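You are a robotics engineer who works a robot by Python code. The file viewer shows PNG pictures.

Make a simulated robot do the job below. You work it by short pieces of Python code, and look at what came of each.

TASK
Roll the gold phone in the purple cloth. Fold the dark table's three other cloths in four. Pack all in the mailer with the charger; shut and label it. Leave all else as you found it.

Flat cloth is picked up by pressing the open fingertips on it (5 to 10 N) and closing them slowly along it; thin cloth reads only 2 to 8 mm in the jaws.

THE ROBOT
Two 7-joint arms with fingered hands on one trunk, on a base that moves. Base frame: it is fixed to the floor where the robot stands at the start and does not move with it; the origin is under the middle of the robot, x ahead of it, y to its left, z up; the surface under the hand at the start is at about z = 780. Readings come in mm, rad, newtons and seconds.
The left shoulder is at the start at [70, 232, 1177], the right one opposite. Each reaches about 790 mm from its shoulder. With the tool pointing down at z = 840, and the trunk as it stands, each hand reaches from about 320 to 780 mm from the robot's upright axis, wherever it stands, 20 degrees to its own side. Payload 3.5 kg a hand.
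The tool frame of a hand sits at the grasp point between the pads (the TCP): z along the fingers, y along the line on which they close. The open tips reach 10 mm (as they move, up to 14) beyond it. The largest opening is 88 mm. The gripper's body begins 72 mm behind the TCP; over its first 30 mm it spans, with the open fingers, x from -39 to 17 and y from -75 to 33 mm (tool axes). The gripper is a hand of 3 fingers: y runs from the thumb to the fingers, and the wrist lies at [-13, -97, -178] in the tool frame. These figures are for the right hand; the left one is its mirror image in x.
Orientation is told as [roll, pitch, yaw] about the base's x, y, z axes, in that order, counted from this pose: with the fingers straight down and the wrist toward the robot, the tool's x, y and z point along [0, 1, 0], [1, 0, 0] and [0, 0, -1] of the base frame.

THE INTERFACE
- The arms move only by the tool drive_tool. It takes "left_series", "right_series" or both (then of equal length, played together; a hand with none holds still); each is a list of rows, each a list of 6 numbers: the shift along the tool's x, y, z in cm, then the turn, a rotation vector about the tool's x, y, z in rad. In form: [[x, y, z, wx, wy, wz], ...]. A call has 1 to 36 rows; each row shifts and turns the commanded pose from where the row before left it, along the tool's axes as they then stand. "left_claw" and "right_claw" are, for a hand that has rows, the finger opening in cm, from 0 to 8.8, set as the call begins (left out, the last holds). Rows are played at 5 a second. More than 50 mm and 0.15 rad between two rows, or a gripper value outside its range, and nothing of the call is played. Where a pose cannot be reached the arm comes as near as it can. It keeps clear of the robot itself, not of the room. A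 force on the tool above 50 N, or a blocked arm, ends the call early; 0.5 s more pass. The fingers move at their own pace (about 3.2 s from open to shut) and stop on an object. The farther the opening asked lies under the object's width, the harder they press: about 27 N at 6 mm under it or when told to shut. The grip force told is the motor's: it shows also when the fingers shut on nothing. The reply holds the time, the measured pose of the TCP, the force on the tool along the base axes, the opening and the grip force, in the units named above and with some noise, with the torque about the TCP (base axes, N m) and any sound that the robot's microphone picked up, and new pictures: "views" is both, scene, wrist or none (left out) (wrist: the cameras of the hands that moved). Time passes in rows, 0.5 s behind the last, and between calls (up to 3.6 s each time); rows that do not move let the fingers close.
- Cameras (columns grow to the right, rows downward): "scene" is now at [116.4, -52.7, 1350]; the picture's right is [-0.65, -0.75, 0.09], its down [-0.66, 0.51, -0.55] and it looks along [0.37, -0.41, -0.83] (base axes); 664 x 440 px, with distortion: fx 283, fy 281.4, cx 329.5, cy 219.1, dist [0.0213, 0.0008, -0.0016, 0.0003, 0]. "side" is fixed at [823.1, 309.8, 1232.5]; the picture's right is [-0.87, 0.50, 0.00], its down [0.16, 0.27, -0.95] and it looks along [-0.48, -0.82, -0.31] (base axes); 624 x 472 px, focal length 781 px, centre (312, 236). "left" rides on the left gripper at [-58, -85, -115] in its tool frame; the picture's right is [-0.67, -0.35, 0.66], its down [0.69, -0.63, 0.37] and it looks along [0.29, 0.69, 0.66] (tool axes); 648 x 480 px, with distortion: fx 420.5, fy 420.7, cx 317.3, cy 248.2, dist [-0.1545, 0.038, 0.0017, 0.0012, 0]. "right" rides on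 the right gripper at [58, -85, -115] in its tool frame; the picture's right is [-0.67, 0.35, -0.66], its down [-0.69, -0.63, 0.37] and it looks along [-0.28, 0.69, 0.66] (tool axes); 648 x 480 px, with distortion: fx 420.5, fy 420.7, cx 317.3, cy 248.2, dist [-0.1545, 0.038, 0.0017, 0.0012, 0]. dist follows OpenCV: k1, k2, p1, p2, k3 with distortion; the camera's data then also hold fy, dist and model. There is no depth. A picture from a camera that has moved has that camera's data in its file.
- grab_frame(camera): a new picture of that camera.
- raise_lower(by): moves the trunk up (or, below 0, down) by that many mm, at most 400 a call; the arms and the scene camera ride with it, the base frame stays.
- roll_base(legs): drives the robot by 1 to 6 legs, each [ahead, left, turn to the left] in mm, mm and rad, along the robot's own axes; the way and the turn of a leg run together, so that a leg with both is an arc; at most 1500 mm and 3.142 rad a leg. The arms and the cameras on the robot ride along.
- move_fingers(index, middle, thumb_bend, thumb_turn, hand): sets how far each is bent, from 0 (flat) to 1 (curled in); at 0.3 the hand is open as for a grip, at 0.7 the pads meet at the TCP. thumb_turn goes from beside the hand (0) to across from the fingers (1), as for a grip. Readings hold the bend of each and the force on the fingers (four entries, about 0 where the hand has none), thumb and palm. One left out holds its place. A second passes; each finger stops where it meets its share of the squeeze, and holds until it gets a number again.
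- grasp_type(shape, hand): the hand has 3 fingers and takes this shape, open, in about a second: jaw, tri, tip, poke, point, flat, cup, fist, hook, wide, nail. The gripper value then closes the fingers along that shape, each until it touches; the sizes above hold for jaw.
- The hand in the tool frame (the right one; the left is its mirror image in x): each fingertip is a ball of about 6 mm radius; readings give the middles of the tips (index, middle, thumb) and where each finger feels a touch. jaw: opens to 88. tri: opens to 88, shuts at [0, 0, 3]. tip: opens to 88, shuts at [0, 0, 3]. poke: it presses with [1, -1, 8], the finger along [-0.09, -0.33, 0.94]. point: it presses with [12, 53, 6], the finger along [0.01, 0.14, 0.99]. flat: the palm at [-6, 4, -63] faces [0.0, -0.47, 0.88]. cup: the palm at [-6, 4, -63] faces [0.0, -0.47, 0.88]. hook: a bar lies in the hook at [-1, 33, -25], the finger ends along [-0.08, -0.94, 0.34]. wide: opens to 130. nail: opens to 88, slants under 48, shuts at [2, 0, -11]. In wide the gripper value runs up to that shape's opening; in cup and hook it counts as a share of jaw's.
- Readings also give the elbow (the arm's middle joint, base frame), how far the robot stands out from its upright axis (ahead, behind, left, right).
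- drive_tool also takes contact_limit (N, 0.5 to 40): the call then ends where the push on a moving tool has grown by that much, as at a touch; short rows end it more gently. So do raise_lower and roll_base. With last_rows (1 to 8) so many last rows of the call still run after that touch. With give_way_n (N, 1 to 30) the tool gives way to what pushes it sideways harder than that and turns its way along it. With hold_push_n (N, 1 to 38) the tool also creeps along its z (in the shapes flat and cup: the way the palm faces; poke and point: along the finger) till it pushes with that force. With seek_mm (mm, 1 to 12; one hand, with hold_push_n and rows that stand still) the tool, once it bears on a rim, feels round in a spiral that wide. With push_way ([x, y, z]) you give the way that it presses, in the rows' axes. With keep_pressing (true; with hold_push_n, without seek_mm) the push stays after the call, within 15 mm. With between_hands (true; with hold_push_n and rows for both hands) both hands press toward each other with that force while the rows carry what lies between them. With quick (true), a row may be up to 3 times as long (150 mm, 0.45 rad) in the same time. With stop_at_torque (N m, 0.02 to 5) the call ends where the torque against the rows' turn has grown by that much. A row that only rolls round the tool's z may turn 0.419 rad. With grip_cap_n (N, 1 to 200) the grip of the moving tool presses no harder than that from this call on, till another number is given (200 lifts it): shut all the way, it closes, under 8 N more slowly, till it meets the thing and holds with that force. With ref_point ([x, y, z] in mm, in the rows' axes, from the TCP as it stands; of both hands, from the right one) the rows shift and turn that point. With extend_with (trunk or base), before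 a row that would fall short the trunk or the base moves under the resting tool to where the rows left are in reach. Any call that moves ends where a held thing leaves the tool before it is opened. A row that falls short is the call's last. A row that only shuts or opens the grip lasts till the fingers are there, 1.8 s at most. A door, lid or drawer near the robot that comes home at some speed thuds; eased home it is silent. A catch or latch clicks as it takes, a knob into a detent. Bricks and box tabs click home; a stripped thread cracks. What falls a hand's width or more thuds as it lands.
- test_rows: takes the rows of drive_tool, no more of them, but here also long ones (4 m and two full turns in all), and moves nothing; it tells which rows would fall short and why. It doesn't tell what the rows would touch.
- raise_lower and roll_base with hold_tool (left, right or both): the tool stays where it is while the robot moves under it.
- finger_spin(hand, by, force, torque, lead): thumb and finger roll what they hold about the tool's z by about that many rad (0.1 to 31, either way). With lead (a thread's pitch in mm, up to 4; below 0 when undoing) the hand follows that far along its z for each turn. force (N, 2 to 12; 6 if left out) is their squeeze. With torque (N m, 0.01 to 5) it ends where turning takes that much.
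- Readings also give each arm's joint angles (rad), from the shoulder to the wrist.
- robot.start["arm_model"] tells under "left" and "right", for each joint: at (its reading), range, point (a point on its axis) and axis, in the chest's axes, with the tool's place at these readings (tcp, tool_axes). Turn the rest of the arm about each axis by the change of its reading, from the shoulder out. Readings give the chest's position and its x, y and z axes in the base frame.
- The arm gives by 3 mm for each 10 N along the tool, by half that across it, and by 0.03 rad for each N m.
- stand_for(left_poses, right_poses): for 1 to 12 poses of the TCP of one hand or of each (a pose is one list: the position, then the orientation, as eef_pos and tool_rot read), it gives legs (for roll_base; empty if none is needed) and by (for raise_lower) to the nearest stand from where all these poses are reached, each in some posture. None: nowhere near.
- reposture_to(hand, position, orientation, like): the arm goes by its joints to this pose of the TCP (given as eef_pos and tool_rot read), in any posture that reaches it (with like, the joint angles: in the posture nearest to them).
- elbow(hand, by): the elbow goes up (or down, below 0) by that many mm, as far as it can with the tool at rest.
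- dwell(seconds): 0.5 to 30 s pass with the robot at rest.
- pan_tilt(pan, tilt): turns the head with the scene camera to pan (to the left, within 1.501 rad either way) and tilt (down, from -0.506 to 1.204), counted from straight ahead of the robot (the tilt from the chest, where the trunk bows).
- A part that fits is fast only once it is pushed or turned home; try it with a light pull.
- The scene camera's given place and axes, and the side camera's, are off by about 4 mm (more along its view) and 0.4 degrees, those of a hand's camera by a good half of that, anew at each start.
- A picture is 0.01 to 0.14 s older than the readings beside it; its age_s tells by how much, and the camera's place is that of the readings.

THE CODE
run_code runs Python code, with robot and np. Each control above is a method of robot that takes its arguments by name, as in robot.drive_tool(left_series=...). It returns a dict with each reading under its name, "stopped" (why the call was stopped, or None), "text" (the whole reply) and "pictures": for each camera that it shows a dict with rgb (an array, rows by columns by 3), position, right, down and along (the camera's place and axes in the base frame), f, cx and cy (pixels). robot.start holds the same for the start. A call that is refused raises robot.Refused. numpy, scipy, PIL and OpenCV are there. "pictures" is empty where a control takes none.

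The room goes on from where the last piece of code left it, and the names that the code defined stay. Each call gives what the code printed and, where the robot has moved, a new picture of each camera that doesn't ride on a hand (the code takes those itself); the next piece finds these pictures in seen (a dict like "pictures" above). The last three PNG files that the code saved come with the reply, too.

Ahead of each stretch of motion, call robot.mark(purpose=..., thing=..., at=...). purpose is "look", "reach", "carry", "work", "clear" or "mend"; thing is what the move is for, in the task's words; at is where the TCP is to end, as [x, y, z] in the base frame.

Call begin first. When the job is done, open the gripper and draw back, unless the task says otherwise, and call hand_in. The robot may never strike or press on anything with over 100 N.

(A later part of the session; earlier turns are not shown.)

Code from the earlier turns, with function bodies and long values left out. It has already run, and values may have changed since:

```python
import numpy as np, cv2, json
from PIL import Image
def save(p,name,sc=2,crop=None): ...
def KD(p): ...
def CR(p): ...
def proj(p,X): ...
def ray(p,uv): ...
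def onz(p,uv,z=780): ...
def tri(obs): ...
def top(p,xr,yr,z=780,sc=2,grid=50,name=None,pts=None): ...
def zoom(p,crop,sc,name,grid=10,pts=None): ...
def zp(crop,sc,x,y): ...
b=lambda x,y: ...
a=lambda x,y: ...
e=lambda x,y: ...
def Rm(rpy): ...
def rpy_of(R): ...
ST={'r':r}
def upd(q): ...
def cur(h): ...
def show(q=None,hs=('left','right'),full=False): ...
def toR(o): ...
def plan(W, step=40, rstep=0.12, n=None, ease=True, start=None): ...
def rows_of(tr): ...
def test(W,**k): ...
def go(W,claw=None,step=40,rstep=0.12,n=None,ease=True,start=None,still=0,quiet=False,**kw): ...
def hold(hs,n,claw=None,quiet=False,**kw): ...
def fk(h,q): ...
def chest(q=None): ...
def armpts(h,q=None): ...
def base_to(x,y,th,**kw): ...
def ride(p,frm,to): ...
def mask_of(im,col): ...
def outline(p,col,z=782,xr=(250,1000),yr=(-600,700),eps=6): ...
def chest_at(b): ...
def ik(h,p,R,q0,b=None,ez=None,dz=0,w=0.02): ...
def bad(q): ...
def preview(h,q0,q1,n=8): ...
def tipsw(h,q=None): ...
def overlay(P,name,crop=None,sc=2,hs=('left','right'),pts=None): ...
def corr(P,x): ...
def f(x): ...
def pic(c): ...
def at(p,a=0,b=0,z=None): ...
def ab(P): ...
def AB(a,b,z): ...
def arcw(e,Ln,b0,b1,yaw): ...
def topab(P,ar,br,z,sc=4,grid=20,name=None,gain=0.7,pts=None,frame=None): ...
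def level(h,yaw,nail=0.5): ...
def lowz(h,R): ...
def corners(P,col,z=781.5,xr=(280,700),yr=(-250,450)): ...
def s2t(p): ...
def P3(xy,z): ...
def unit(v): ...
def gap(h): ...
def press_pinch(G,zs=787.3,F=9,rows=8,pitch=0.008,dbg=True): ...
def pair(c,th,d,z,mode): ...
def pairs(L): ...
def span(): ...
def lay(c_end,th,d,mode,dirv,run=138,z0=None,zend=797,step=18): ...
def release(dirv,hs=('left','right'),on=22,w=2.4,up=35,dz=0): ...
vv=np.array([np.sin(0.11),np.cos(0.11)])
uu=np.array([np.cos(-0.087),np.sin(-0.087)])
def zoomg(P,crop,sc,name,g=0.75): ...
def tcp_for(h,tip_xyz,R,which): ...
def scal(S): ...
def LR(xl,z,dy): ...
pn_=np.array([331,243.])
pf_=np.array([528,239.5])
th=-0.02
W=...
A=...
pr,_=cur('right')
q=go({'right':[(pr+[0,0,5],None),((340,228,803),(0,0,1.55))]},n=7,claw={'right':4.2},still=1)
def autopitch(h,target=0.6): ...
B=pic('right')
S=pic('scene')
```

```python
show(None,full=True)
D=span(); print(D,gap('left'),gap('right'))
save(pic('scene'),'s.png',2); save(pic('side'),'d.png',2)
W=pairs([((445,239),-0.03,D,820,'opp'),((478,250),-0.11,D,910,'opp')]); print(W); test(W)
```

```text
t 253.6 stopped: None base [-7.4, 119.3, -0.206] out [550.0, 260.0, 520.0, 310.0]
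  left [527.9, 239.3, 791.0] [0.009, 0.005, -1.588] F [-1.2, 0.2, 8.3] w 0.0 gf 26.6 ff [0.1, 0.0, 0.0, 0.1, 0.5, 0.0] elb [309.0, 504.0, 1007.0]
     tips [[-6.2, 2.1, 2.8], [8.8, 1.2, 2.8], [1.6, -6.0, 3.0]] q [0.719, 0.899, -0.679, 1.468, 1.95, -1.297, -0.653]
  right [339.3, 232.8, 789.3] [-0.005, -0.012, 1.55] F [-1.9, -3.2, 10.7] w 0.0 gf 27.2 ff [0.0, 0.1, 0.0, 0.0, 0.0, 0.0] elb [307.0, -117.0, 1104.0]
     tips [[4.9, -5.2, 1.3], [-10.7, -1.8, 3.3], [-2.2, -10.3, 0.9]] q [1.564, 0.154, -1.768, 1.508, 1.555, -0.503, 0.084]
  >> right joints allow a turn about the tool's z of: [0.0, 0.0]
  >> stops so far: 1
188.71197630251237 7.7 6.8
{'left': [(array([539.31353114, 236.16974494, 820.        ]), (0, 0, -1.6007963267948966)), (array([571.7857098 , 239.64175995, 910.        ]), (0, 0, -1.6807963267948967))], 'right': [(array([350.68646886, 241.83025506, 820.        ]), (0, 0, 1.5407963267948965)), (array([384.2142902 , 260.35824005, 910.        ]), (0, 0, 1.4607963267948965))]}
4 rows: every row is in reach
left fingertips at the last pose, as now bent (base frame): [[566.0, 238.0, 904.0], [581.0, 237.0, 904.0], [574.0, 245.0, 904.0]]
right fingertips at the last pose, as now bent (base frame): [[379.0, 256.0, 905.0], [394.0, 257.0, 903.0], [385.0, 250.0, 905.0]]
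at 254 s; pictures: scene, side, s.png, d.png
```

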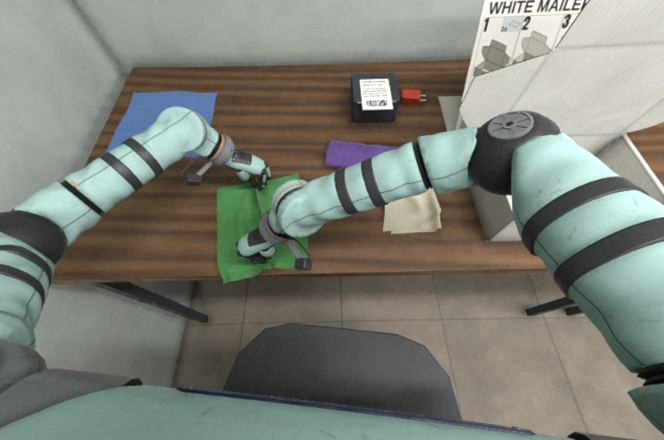

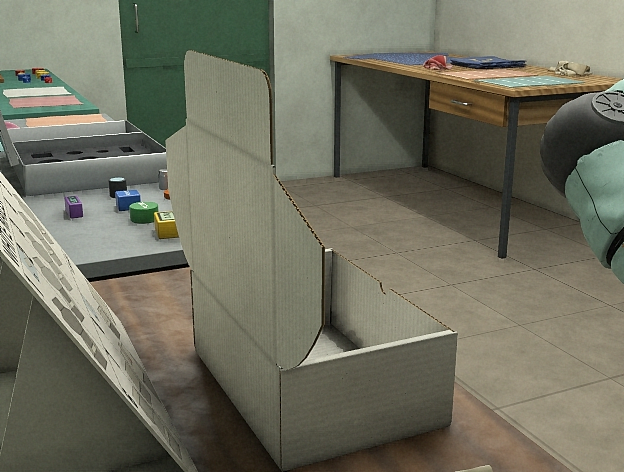

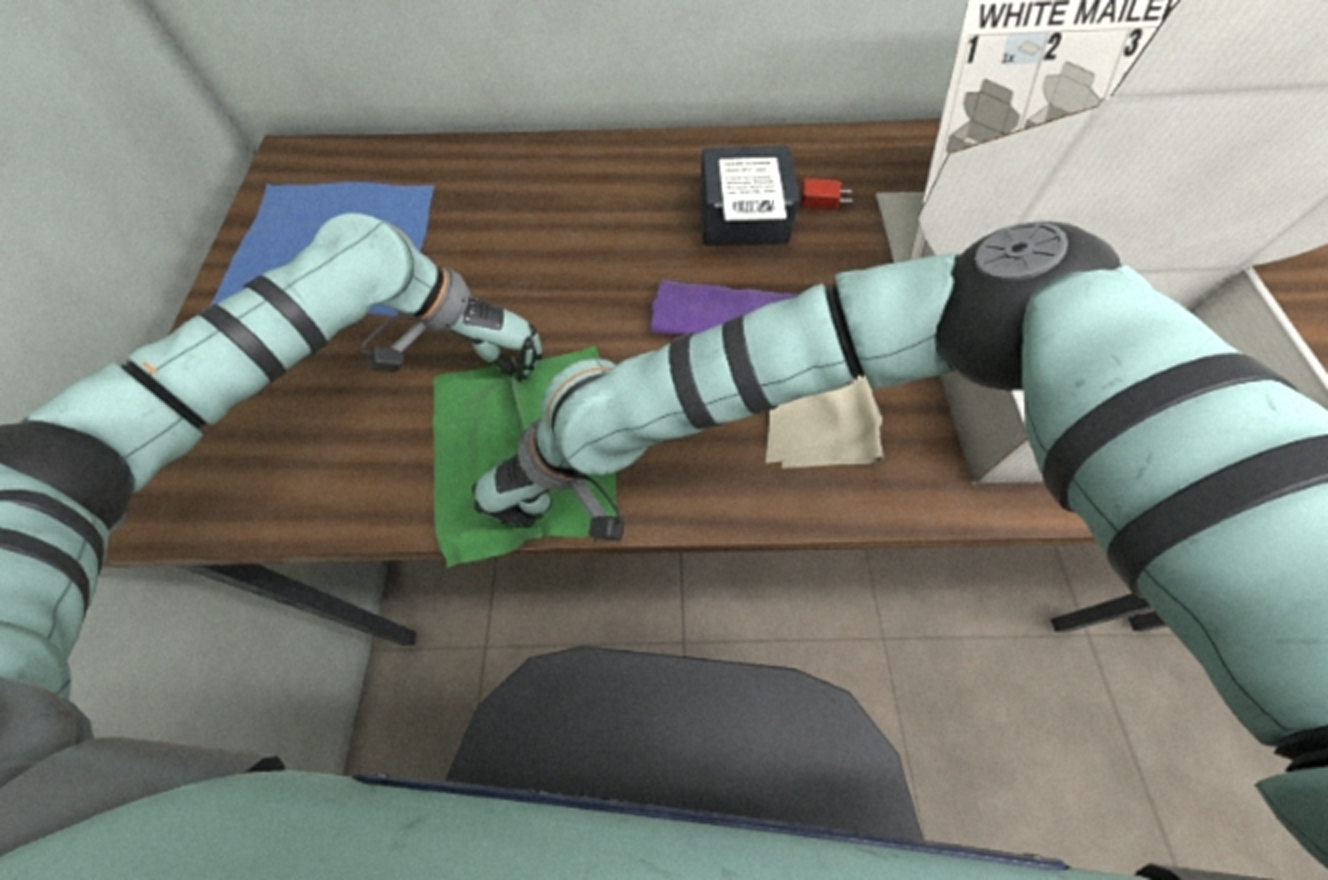

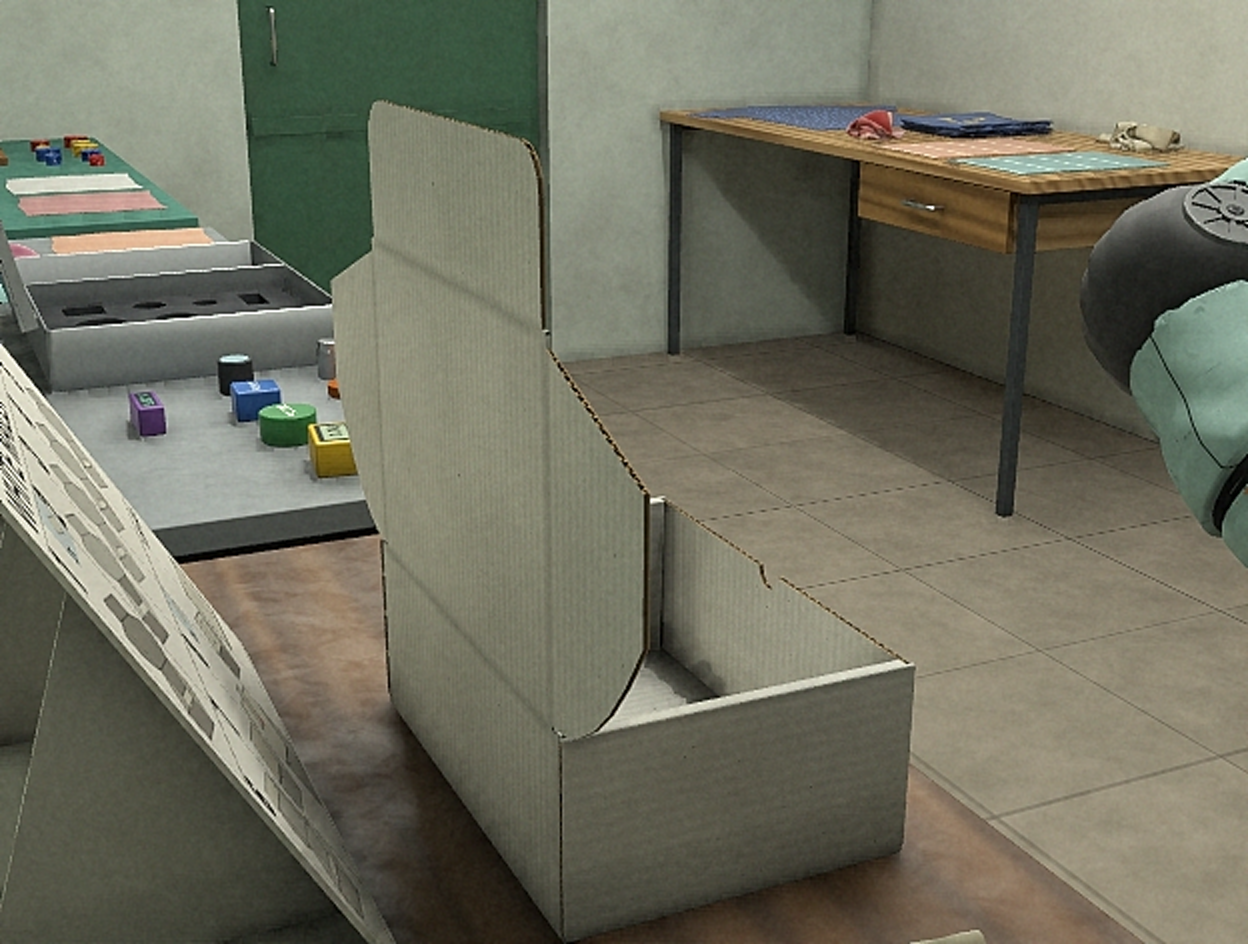

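```python
robot.mark(purpose='work',thing='green cloth',at=[478,250,910])
W=pairs([((440,238),0.015,D,818,'opp'),((478,250),-0.11,D,910,'opp')]); test(W)
q=go(W,step=18)
print(gap('left'),gap('right'),span())
save(pic('scene'),'s.png',3,(150,90,420,320)); save(pic('left'),'l.png',1.5); save(pic('right'),'r.png',1.5)
```

```text
4 rows: every row is in reach
left fingertips at the last pose, as now bent (base frame): [[566.0, 238.0, 904.0], [581.0, 237.0, 904.0], [574.0, 245.0, 904.0]]
right fingertips at the last pose, as now bent (base frame): [[379.0, 256.0, 906.0], [394.0, 257.0, 904.0], [385.0, 250.0, 906.0]]
t 255.9 stopped: None base [-7.4, 119.3, -0.206] out [610.0, 260.0, 510.0, 310.0]
  left [572.6, 239.8, 906.1] [-0.009, 0.002, -1.677] F [-0.7, 0.1, 0.8] w 0.0 gf 27.1 ff [0.0, 0.0, 0.0, 0.0, 0.1, 0.1] elb [353.0, 489.0, 1068.0]
  right [384.6, 261.1, 906.3] [0.007, 0.0, 1.461] F [0.1, -0.1, 0.6] w 0.0 gf 26.5 ff [0.0, 0.0, 0.1, 0.0, 0.1, 0.0] elb [314.0, -101.0, 1178.0]
  >> left joints allow a turn about the tool's z of: [1.222, -2.618]
  >> right joints allow a turn about the tool's z of: [0.175, -1.047]
  >> stops so far: 1
7.4 5.8 189.20277482108978
at 257 s; pictures: scene, side, s.png, l.png, r.png
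```

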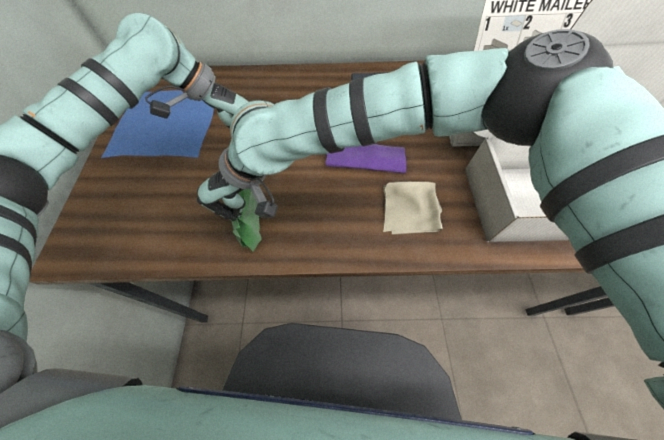

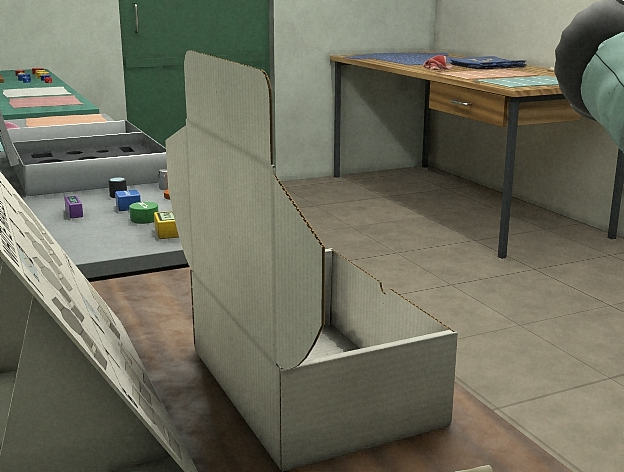

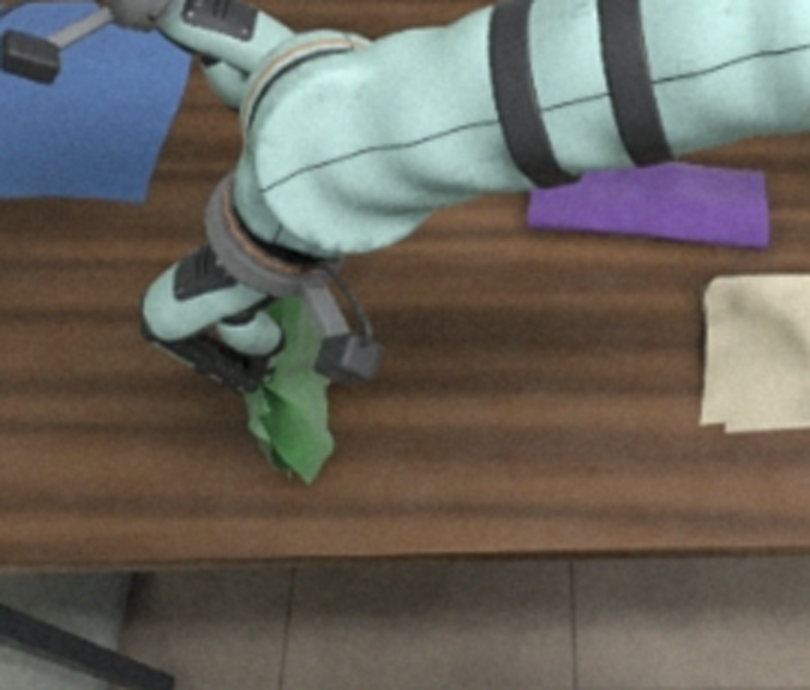

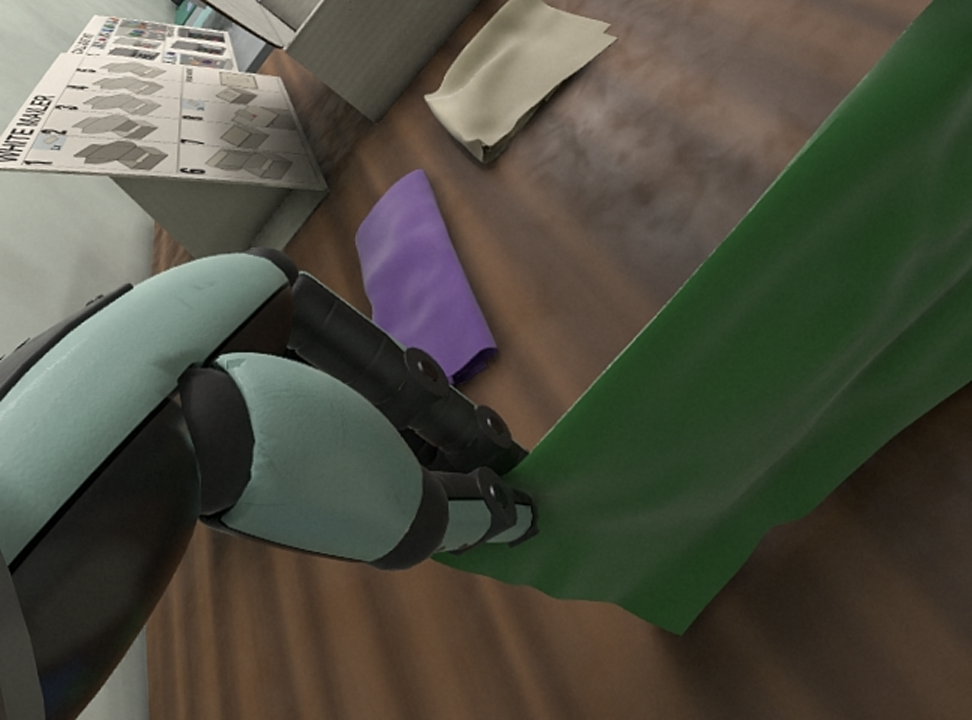

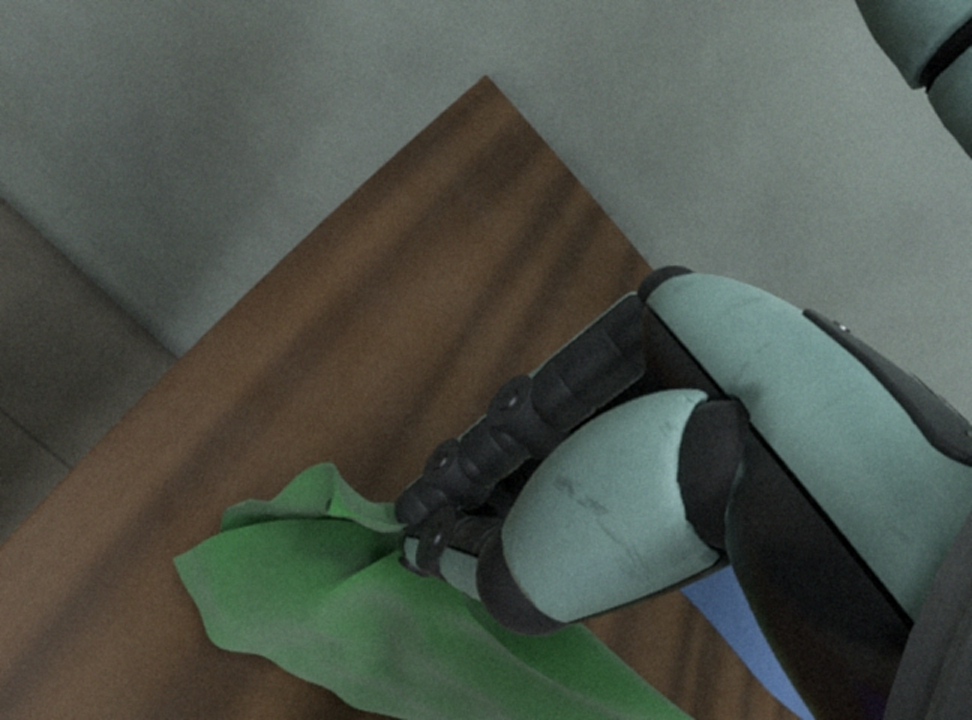

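```python
robot.mark(purpose='work',thing='green cloth',at=[463,113,797])
W=lay((463,113),-0.11,D,'opp',-vv); test(W)
q=go(W,step=18)
print(gap('left'),gap('right'),span())
save(pic('scene'),'s.png',3,(150,90,420,320)); save(pic('left'),'l.png',1.5); save(pic('right'),'r.png',1.5)
```

```text
6 rows: every row is in reach
left fingertips at the last pose, as now bent (base frame): [[551.0, 101.0, 794.0], [566.0, 100.0, 793.0], [558.0, 108.0, 794.0]]
right fingertips at the last pose, as now bent (base frame): [[364.0, 119.0, 796.0], [379.0, 119.0, 794.0], [370.0, 113.0, 795.0]]
t 259.5 stopped: None base [-7.4, 119.3, -0.206] out [620.0, 260.0, 410.0, 330.0]
  left [557.1, 102.3, 797.3] [0.005, 0.0, -1.686] F [-1.2, 1.2, 2.2] w 0.0 gf 26.8 ff [0.0, 0.1, 0.0, 0.0, 0.0, 0.0] elb [362.0, 387.0, 1007.0]
  right [369.7, 122.1, 797.1] [0.0, -0.002, 1.463] F [0.2, 0.9, -0.2] w 0.0 gf 27.3 ff [0.1, 0.0, 0.0, 0.0, 0.1, 0.0] elb [297.0, -213.0, 1122.0]
  >> left joints allow a turn about the tool's z of: [0.698, -2.618]
  >> right joints allow a turn about the tool's z of: [0.0, 0.0]
  >> stops so far: 1
7.4 5.8 188.443094858899
at 260 s; pictures: scene, side, s.png, l.png, r.png
```

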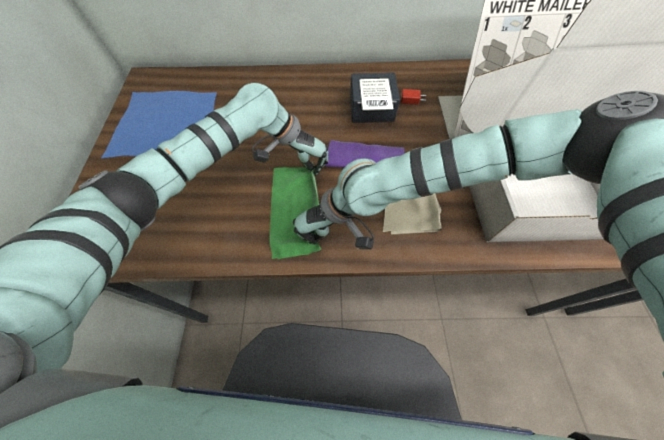

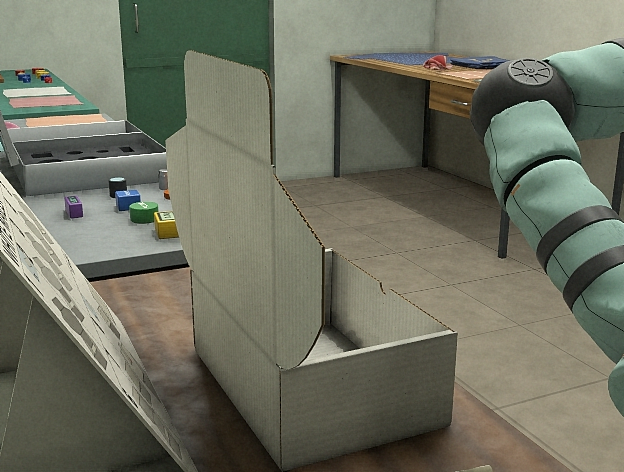

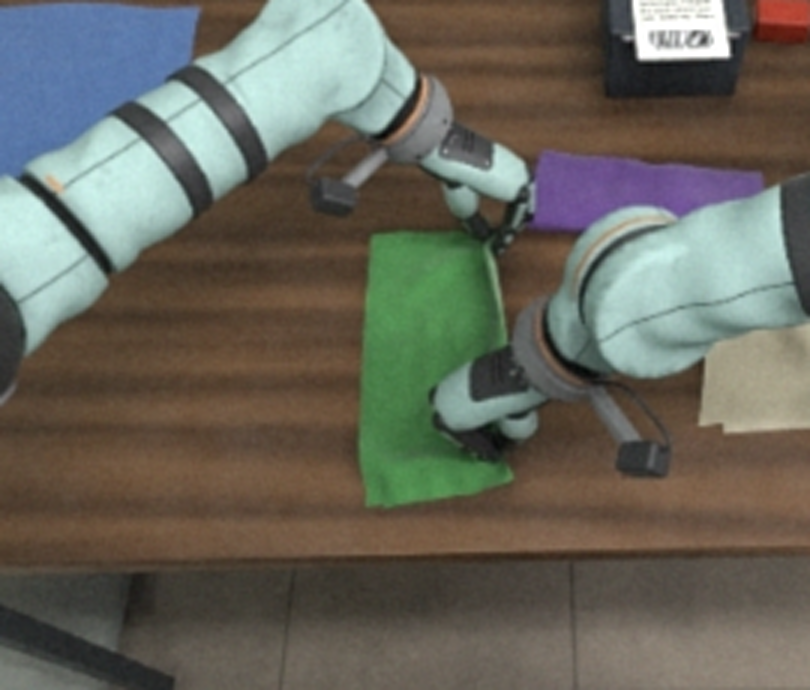

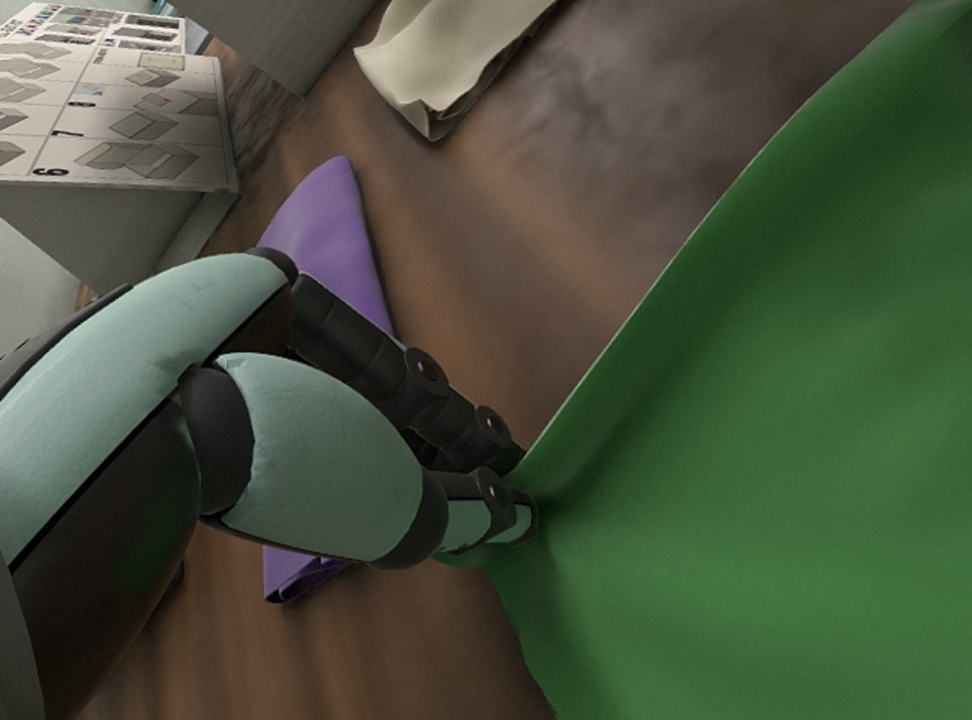

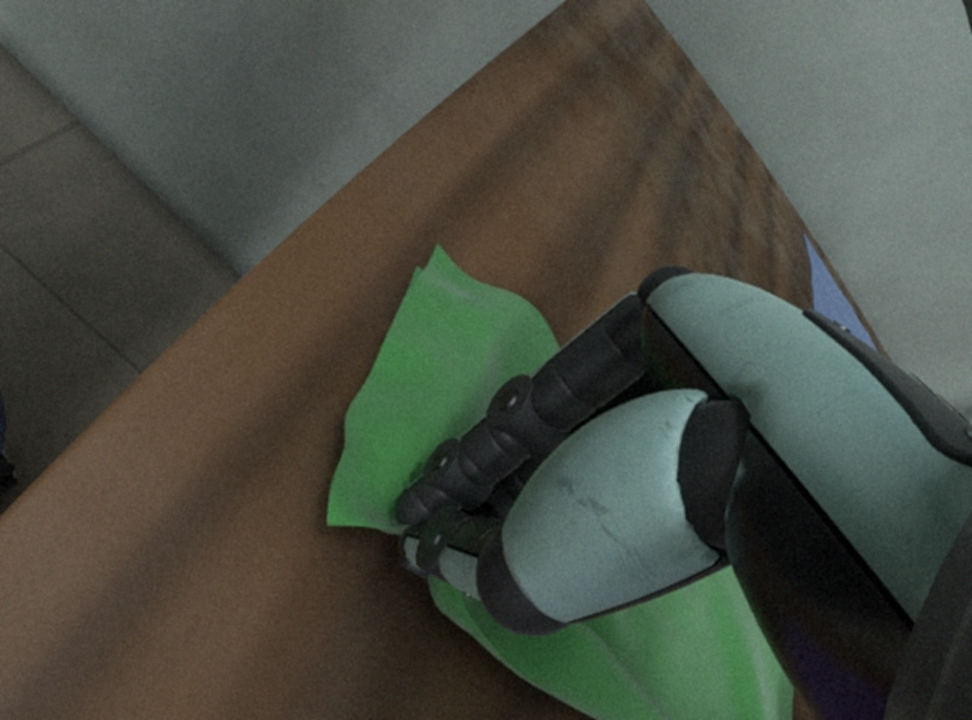

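```python
robot.mark(purpose='clear',thing='green cloth',at=[465,157,870])
dv=np.r_[-vv,0]
q=go({'left':[(cur('left')[0]+dv*17+[-6,0,0],None)],'right':[(cur('right')[0]+dv*22,None)]},n=5,ease=False,claw={'left':2.4,'right':2.4},quiet=True)
W={'left':[(cur('left')[0]+dv*2+[0,0,38],None),((530,150,870),(0,0,-1.3)),((472,222,870),(0,0,-0.55))],
   'right':[(cur('right')[0]+dv*5+[0,0,38],None),((395,85,865),(0,0,1.05)),((458,92,870),(0,0,0.33))]}
test(W)
q=go(W,claw={'left':4.0,'right':4.0})
Ps=pic('scene');Pl=pic('left');Pr=pic('right')
save(Ps,'s.png',3,(150,90,420,320))
a=top(Pl,(300,640),(40,300),783,2.5); b=top(Pr,(300,640),(40,300),783,2.5); Image.fromarray(np.hstack([a,b])).save('t.png')
```

```text
13 rows: every row is in reach
left fingertips at the last pose, as now bent (base frame): [[484.0, 208.0, 867.0], [491.0, 220.0, 867.0], [455.0, 232.0, 868.0]]
right fingertips at the last pose, as now bent (base frame): [[473.0, 103.0, 868.0], [477.0, 89.0, 868.0], [439.0, 86.0, 868.0]]
t 265.3 stopped: None base [-7.4, 119.3, -0.206] out [520.0, 260.0, 550.0, 320.0]
  left [471.8, 222.2, 870.6] [0.002, 0.005, -0.546] F [-0.1, 0.4, 0.1] w 39.6 gf 0.0 ff [0.1, 0.0, 0.0, 0.1, 0.0, 0.0] elb [288.0, 549.0, 1038.0]
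  right [457.0, 92.6, 870.8] [-0.007, -0.005, 0.325] F [-0.7, -0.8, -0.3] w 40.2 gf 0.0 ff [0.1, 0.0, 0.1, 0.1, 0.1, 0.1] elb [298.0, -216.0, 1135.0]
  >> left joints allow a turn about the tool's z of: [5.061, -1.047]
  >> right joints allow a turn about the tool's z of: [1.222, -0.698]
  >> stops so far: 1
at 265 s; pictures: scene, side, s.png, t.png
```

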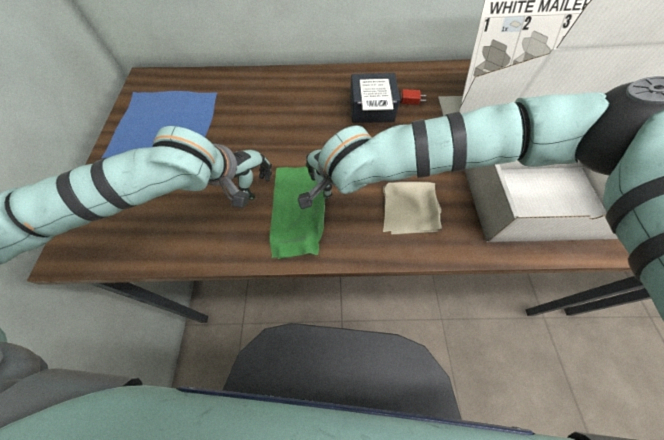

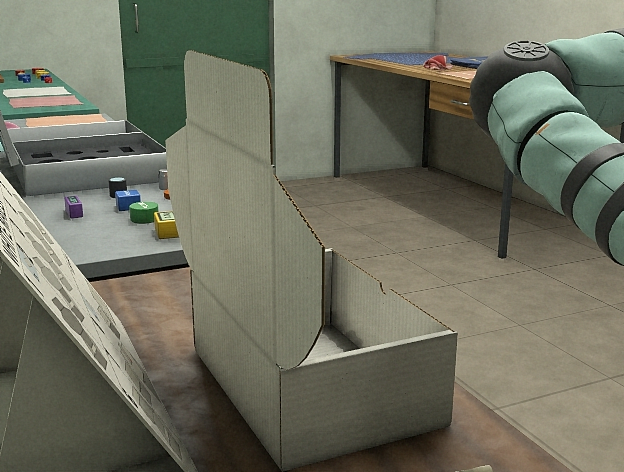

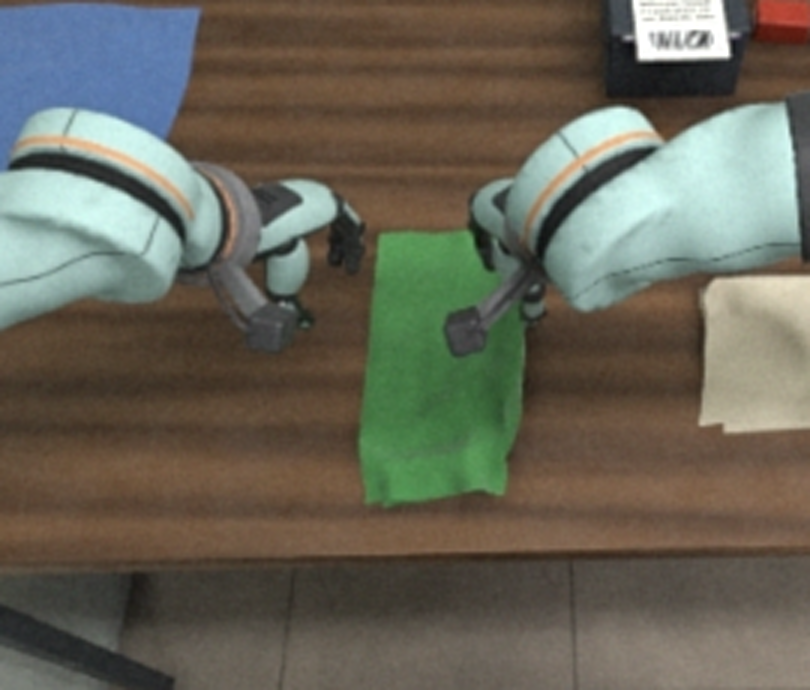

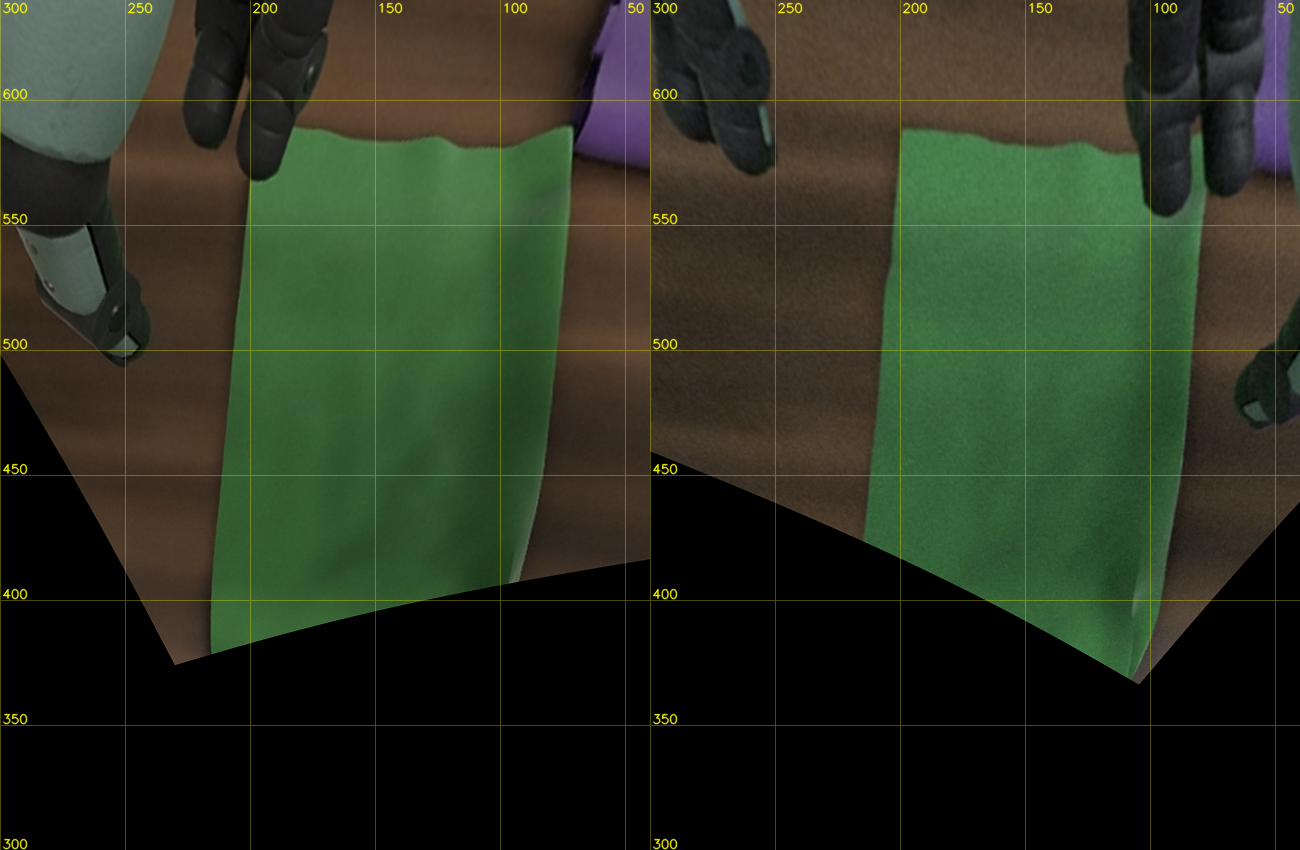

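```python
a=top(Ps,(280,640),(40,300),783,2.5,name='t.png')
```

```text
at 265 s; pictures: t.png
```

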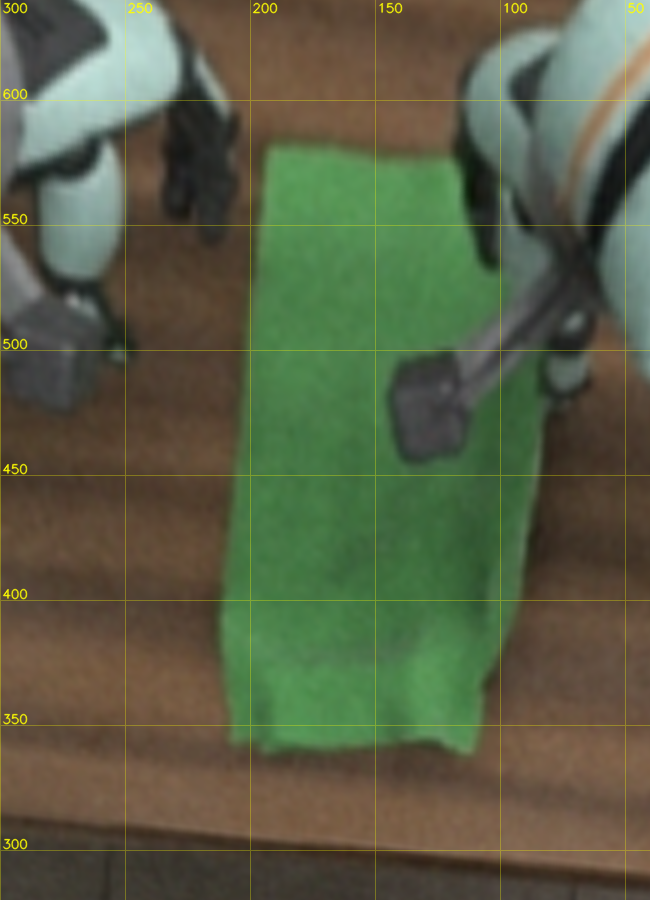

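```python
robot.mark(purpose='reach',thing='green cloth',at=[464,149,790])
c=(463.5,149); th=-0.06
Pp=pair(c,th,90,803,0.35); W={h:[Pp[h]] for h in Pp}; test(W)
q=go(W,step=30)
print(autopitch('left'),autopitch('right'))
if not bad(q):
    robot.mark(purpose='work',thing='green cloth',at=[464,149,790])
    ok=press_pinch({h:(Pp[h][0][:2],Pp[h][1][2]) for h in Pp},zs=788.3,pitch=0.003)
    print(ok)
Ps=pic('scene');Pl=pic('left');Pr=pic('right')
save(Ps,'s.png',3,(150,90,420,320)); save(Pl,'l.png',1.5); save(Pr,'r.png',1.5)
```

```text
3 rows: every row is in reach
left fingertips at the last pose, as now bent (base frame): [[488.0, 178.0, 800.0], [493.0, 191.0, 800.0], [441.0, 204.0, 800.0]]
right fingertips at the last pose, as now bent (base frame): [[484.0, 116.0, 800.0], [488.0, 102.0, 800.0], [436.0, 97.0, 801.0]]
t 267.0 stopped: None base [-7.4, 119.3, -0.206] out [520.0, 260.0, 520.0, 320.0]
  left [466.0, 193.9, 802.8] [0.002, -0.004, -0.414] F [-0.1, 0.9, 1.0] w 39.6 gf 0.0 ff [0.0, 0.0, 0.0, 0.1, 0.0, 0.1] elb [278.0, 513.0, 980.0]
  right [461.0, 104.1, 802.9] [0.004, 0.005, 0.295] F [-1.0, 0.2, 2.2] w 40.2 gf 0.1 ff [0.0, 0.0, 0.0, 0.0, 0.0, 0.0] elb [294.0, -194.0, 1088.0]
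  >> left joints allow a turn about the tool's z of: [4.014, -0.524]
  >> right joints allow a turn about the tool's z of: [0.524, -0.698]
  >> stops so far: 1
-2.0790693345040385e-18 -0.011472275334608031
t 268.6 stopped: None base [-7.4, 119.3, -0.206] out [520.0, 260.0, 510.0, 320.0]
  left [465.4, 193.5, 790.9] [-0.002, -0.002, -0.414] F [0.6, 1.8, 10.4] w 40.2 gf 0.1 ff [0.0, 0.1, 0.1, 0.0, 0.0, 0.0] elb [275.0, 511.0, 975.0]
     tips [[-5.1, 25.9, 2.7], [8.4, 25.9, 2.7], [-0.1, -27.5, 2.1]] q [0.569, 0.867, -0.831, 2.063, 0.789, -1.428, 1.353]
  right [460.5, 103.7, 790.3] [0.0, -0.005, 0.284] F [0.2, 0.5, 11.1] w 39.2 gf 0.1 ff [0.0, 0.1, 0.0, 0.0, 0.0, 0.0] elb [292.0, -190.9, 1077.0]
     tips [[5.1, 26.4, 2.9], [-8.9, 25.5, 3.4], [0.1, -25.6, 3.7]] q [1.401, 0.37, -1.621, 1.604, 0.899, -1.178, 1.74]
  >> left joints allow a turn about the tool's z of: [4.189, -0.524]
  >> right joints allow a turn about the tool's z of: [0.524, -0.698]
  >> stops so far: 1
t 272.6 stopped: None base [-7.4, 119.3, -0.206] out [500.0, 260.0, 510.0, 320.0]
  left [465.6, 192.6, 792.6] [-0.005, 0.002, -0.407] F [0.5, -0.4, 10.5] w 0.0 gf 27.1 ff [0.0, 0.0, 0.0, 0.1, 0.1, 0.1] elb [275.0, 510.0, 975.0]
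     tips [[-4.5, 4.1, 2.9], [9.5, 2.3, 4.8], [-0.2, -6.5, 3.8]] q [0.571, 0.864, -0.827, 2.066, 0.798, -1.442, 1.365]
  right [460.8, 105.0, 790.9] [0.0, -0.005, 0.286] F [0.4, 2.8, 8.9] w 0.0 gf 27.2 ff [0.0, 0.0, 0.1, 0.0, 0.1, 0.1] elb [292.0, -190.0, 1077.0]
     tips [[4.7, 4.1, 3.8], [-8.5, 2.6, 3.9], [0.0, -7.1, 2.7]] q [1.403, 0.368, -1.62, 1.606, 0.902, -1.18, 1.738]
  >> left joints allow a turn about the tool's z of: [4.189, -0.524]
  >> right joints allow a turn about the tool's z of: [0.524, -0.698]
  >> stops so far: 1
gaps {'left': 9.7, 'right': 10.4}
True
at 273 s; pictures: scene, side, s.png, l.png, r.png
```

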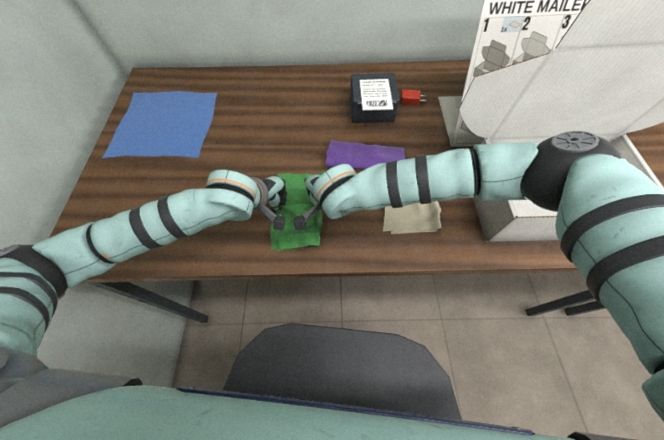

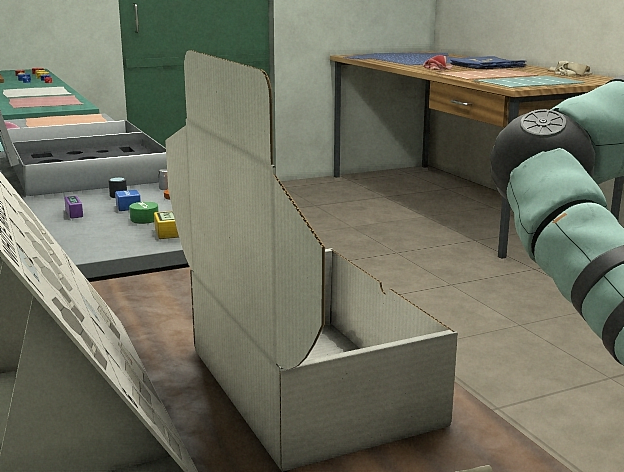

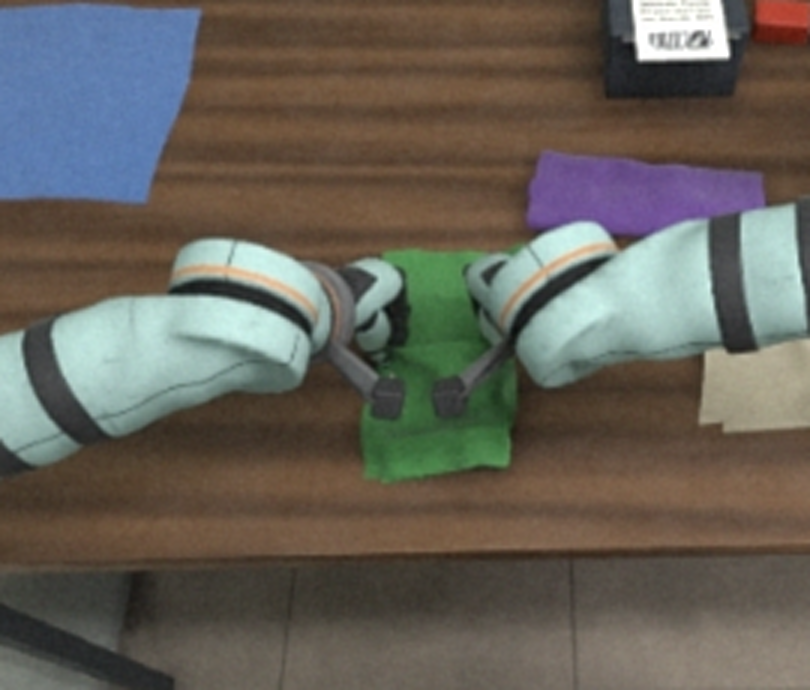

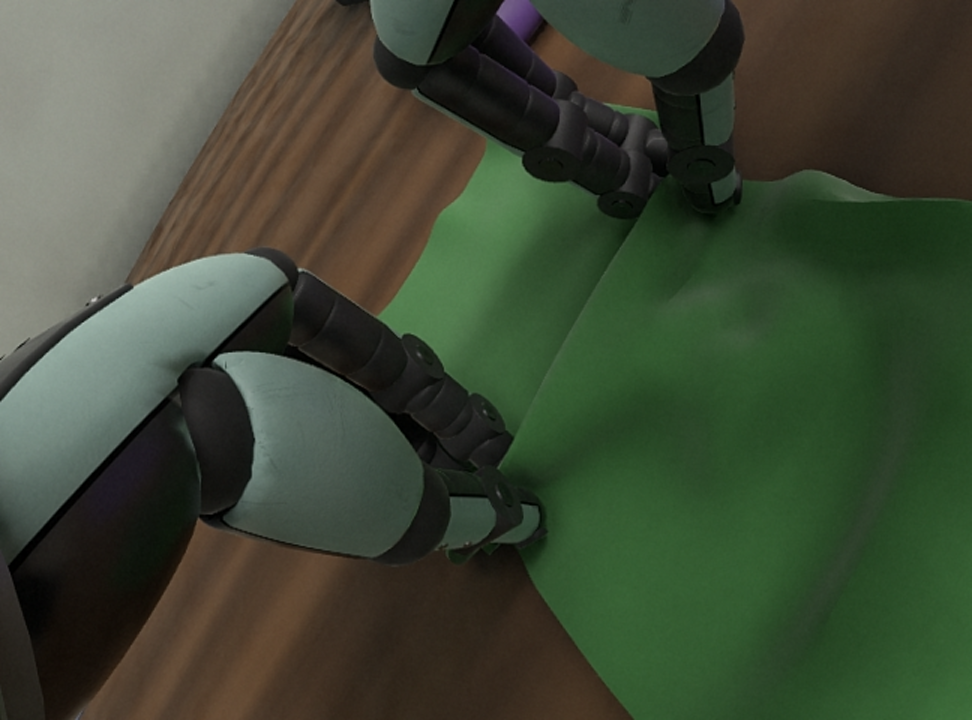

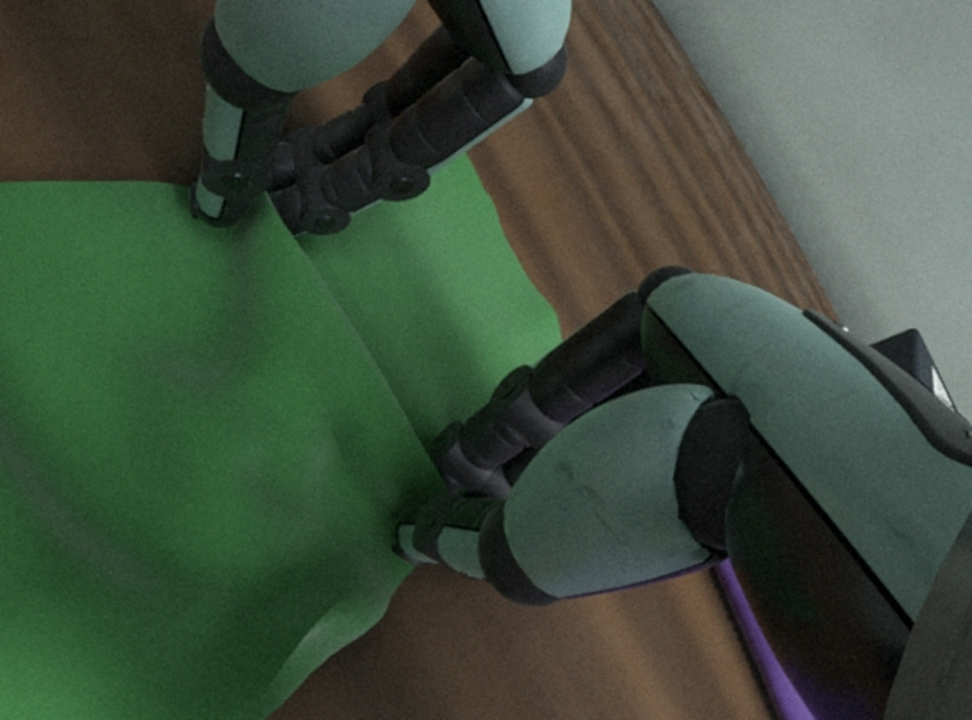

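```python
robot.mark(purpose='work',thing='green cloth',at=[350,30,912])
D=span(); print(D)
PK2=np.array([470.,22.])
st=PK2-uu[:2]*138
W=pairs([((463,149),-0.06,D,850,0.35),((455,135),-0.065,D,912,0.35),((385,60),-0.08,D,922,0.35),(st,-0.087,D,912,0.35)]); test(W)
q=go(W,step=20)
print(gap('left'),gap('right'),span())
Ps=pic('scene');Pl=pic('left');Pr=pic('right')
save(Ps,'s.png',3,(200,120,470,330)); save(Pl,'l.png',1.5); save(Pr,'r.png',1.5)
```

```text
87.73140828688435
9 rows: every row is in reach
left fingertips at the last pose, as now bent (base frame): [[339.0, 72.0, 905.0], [343.0, 85.0, 903.0], [330.0, 81.0, 904.0]]
right fingertips at the last pose, as now bent (base frame): [[332.0, -5.0, 905.0], [333.0, -19.0, 905.0], [322.0, -13.0, 906.0]]
t 276.7 stopped: None base [-7.4, 119.3, -0.206] out [400.0, 260.0, 400.0, 460.0]
  left [337.1, 77.5, 908.3] [-0.002, 0.0, -0.436] F [0.3, -2.7, 2.1] w 0.0 gf 27.3 ff [0.0, 0.0, 0.0, 0.0, 0.0, 0.0] elb [356.0, 383.0, 997.0]
  right [329.6, -11.0, 909.7] [0.003, 0.002, 0.27] F [-0.2, 2.9, 0.1] w 0.0 gf 26.7 ff [0.0, 0.0, 0.1, 0.1, 0.0, 0.0] elb [236.0, -325.0, 1168.0]
  >> left joints allow a turn about the tool's z of: [4.014, 0.0]
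  >> right joints allow a turn about the tool's z of: [0.524, -0.873]
  >> stops so far: 1
9.7 9.6 88.81722805852478
at 277 s; pictures: scene, side, s.png, l.png, r.png
```

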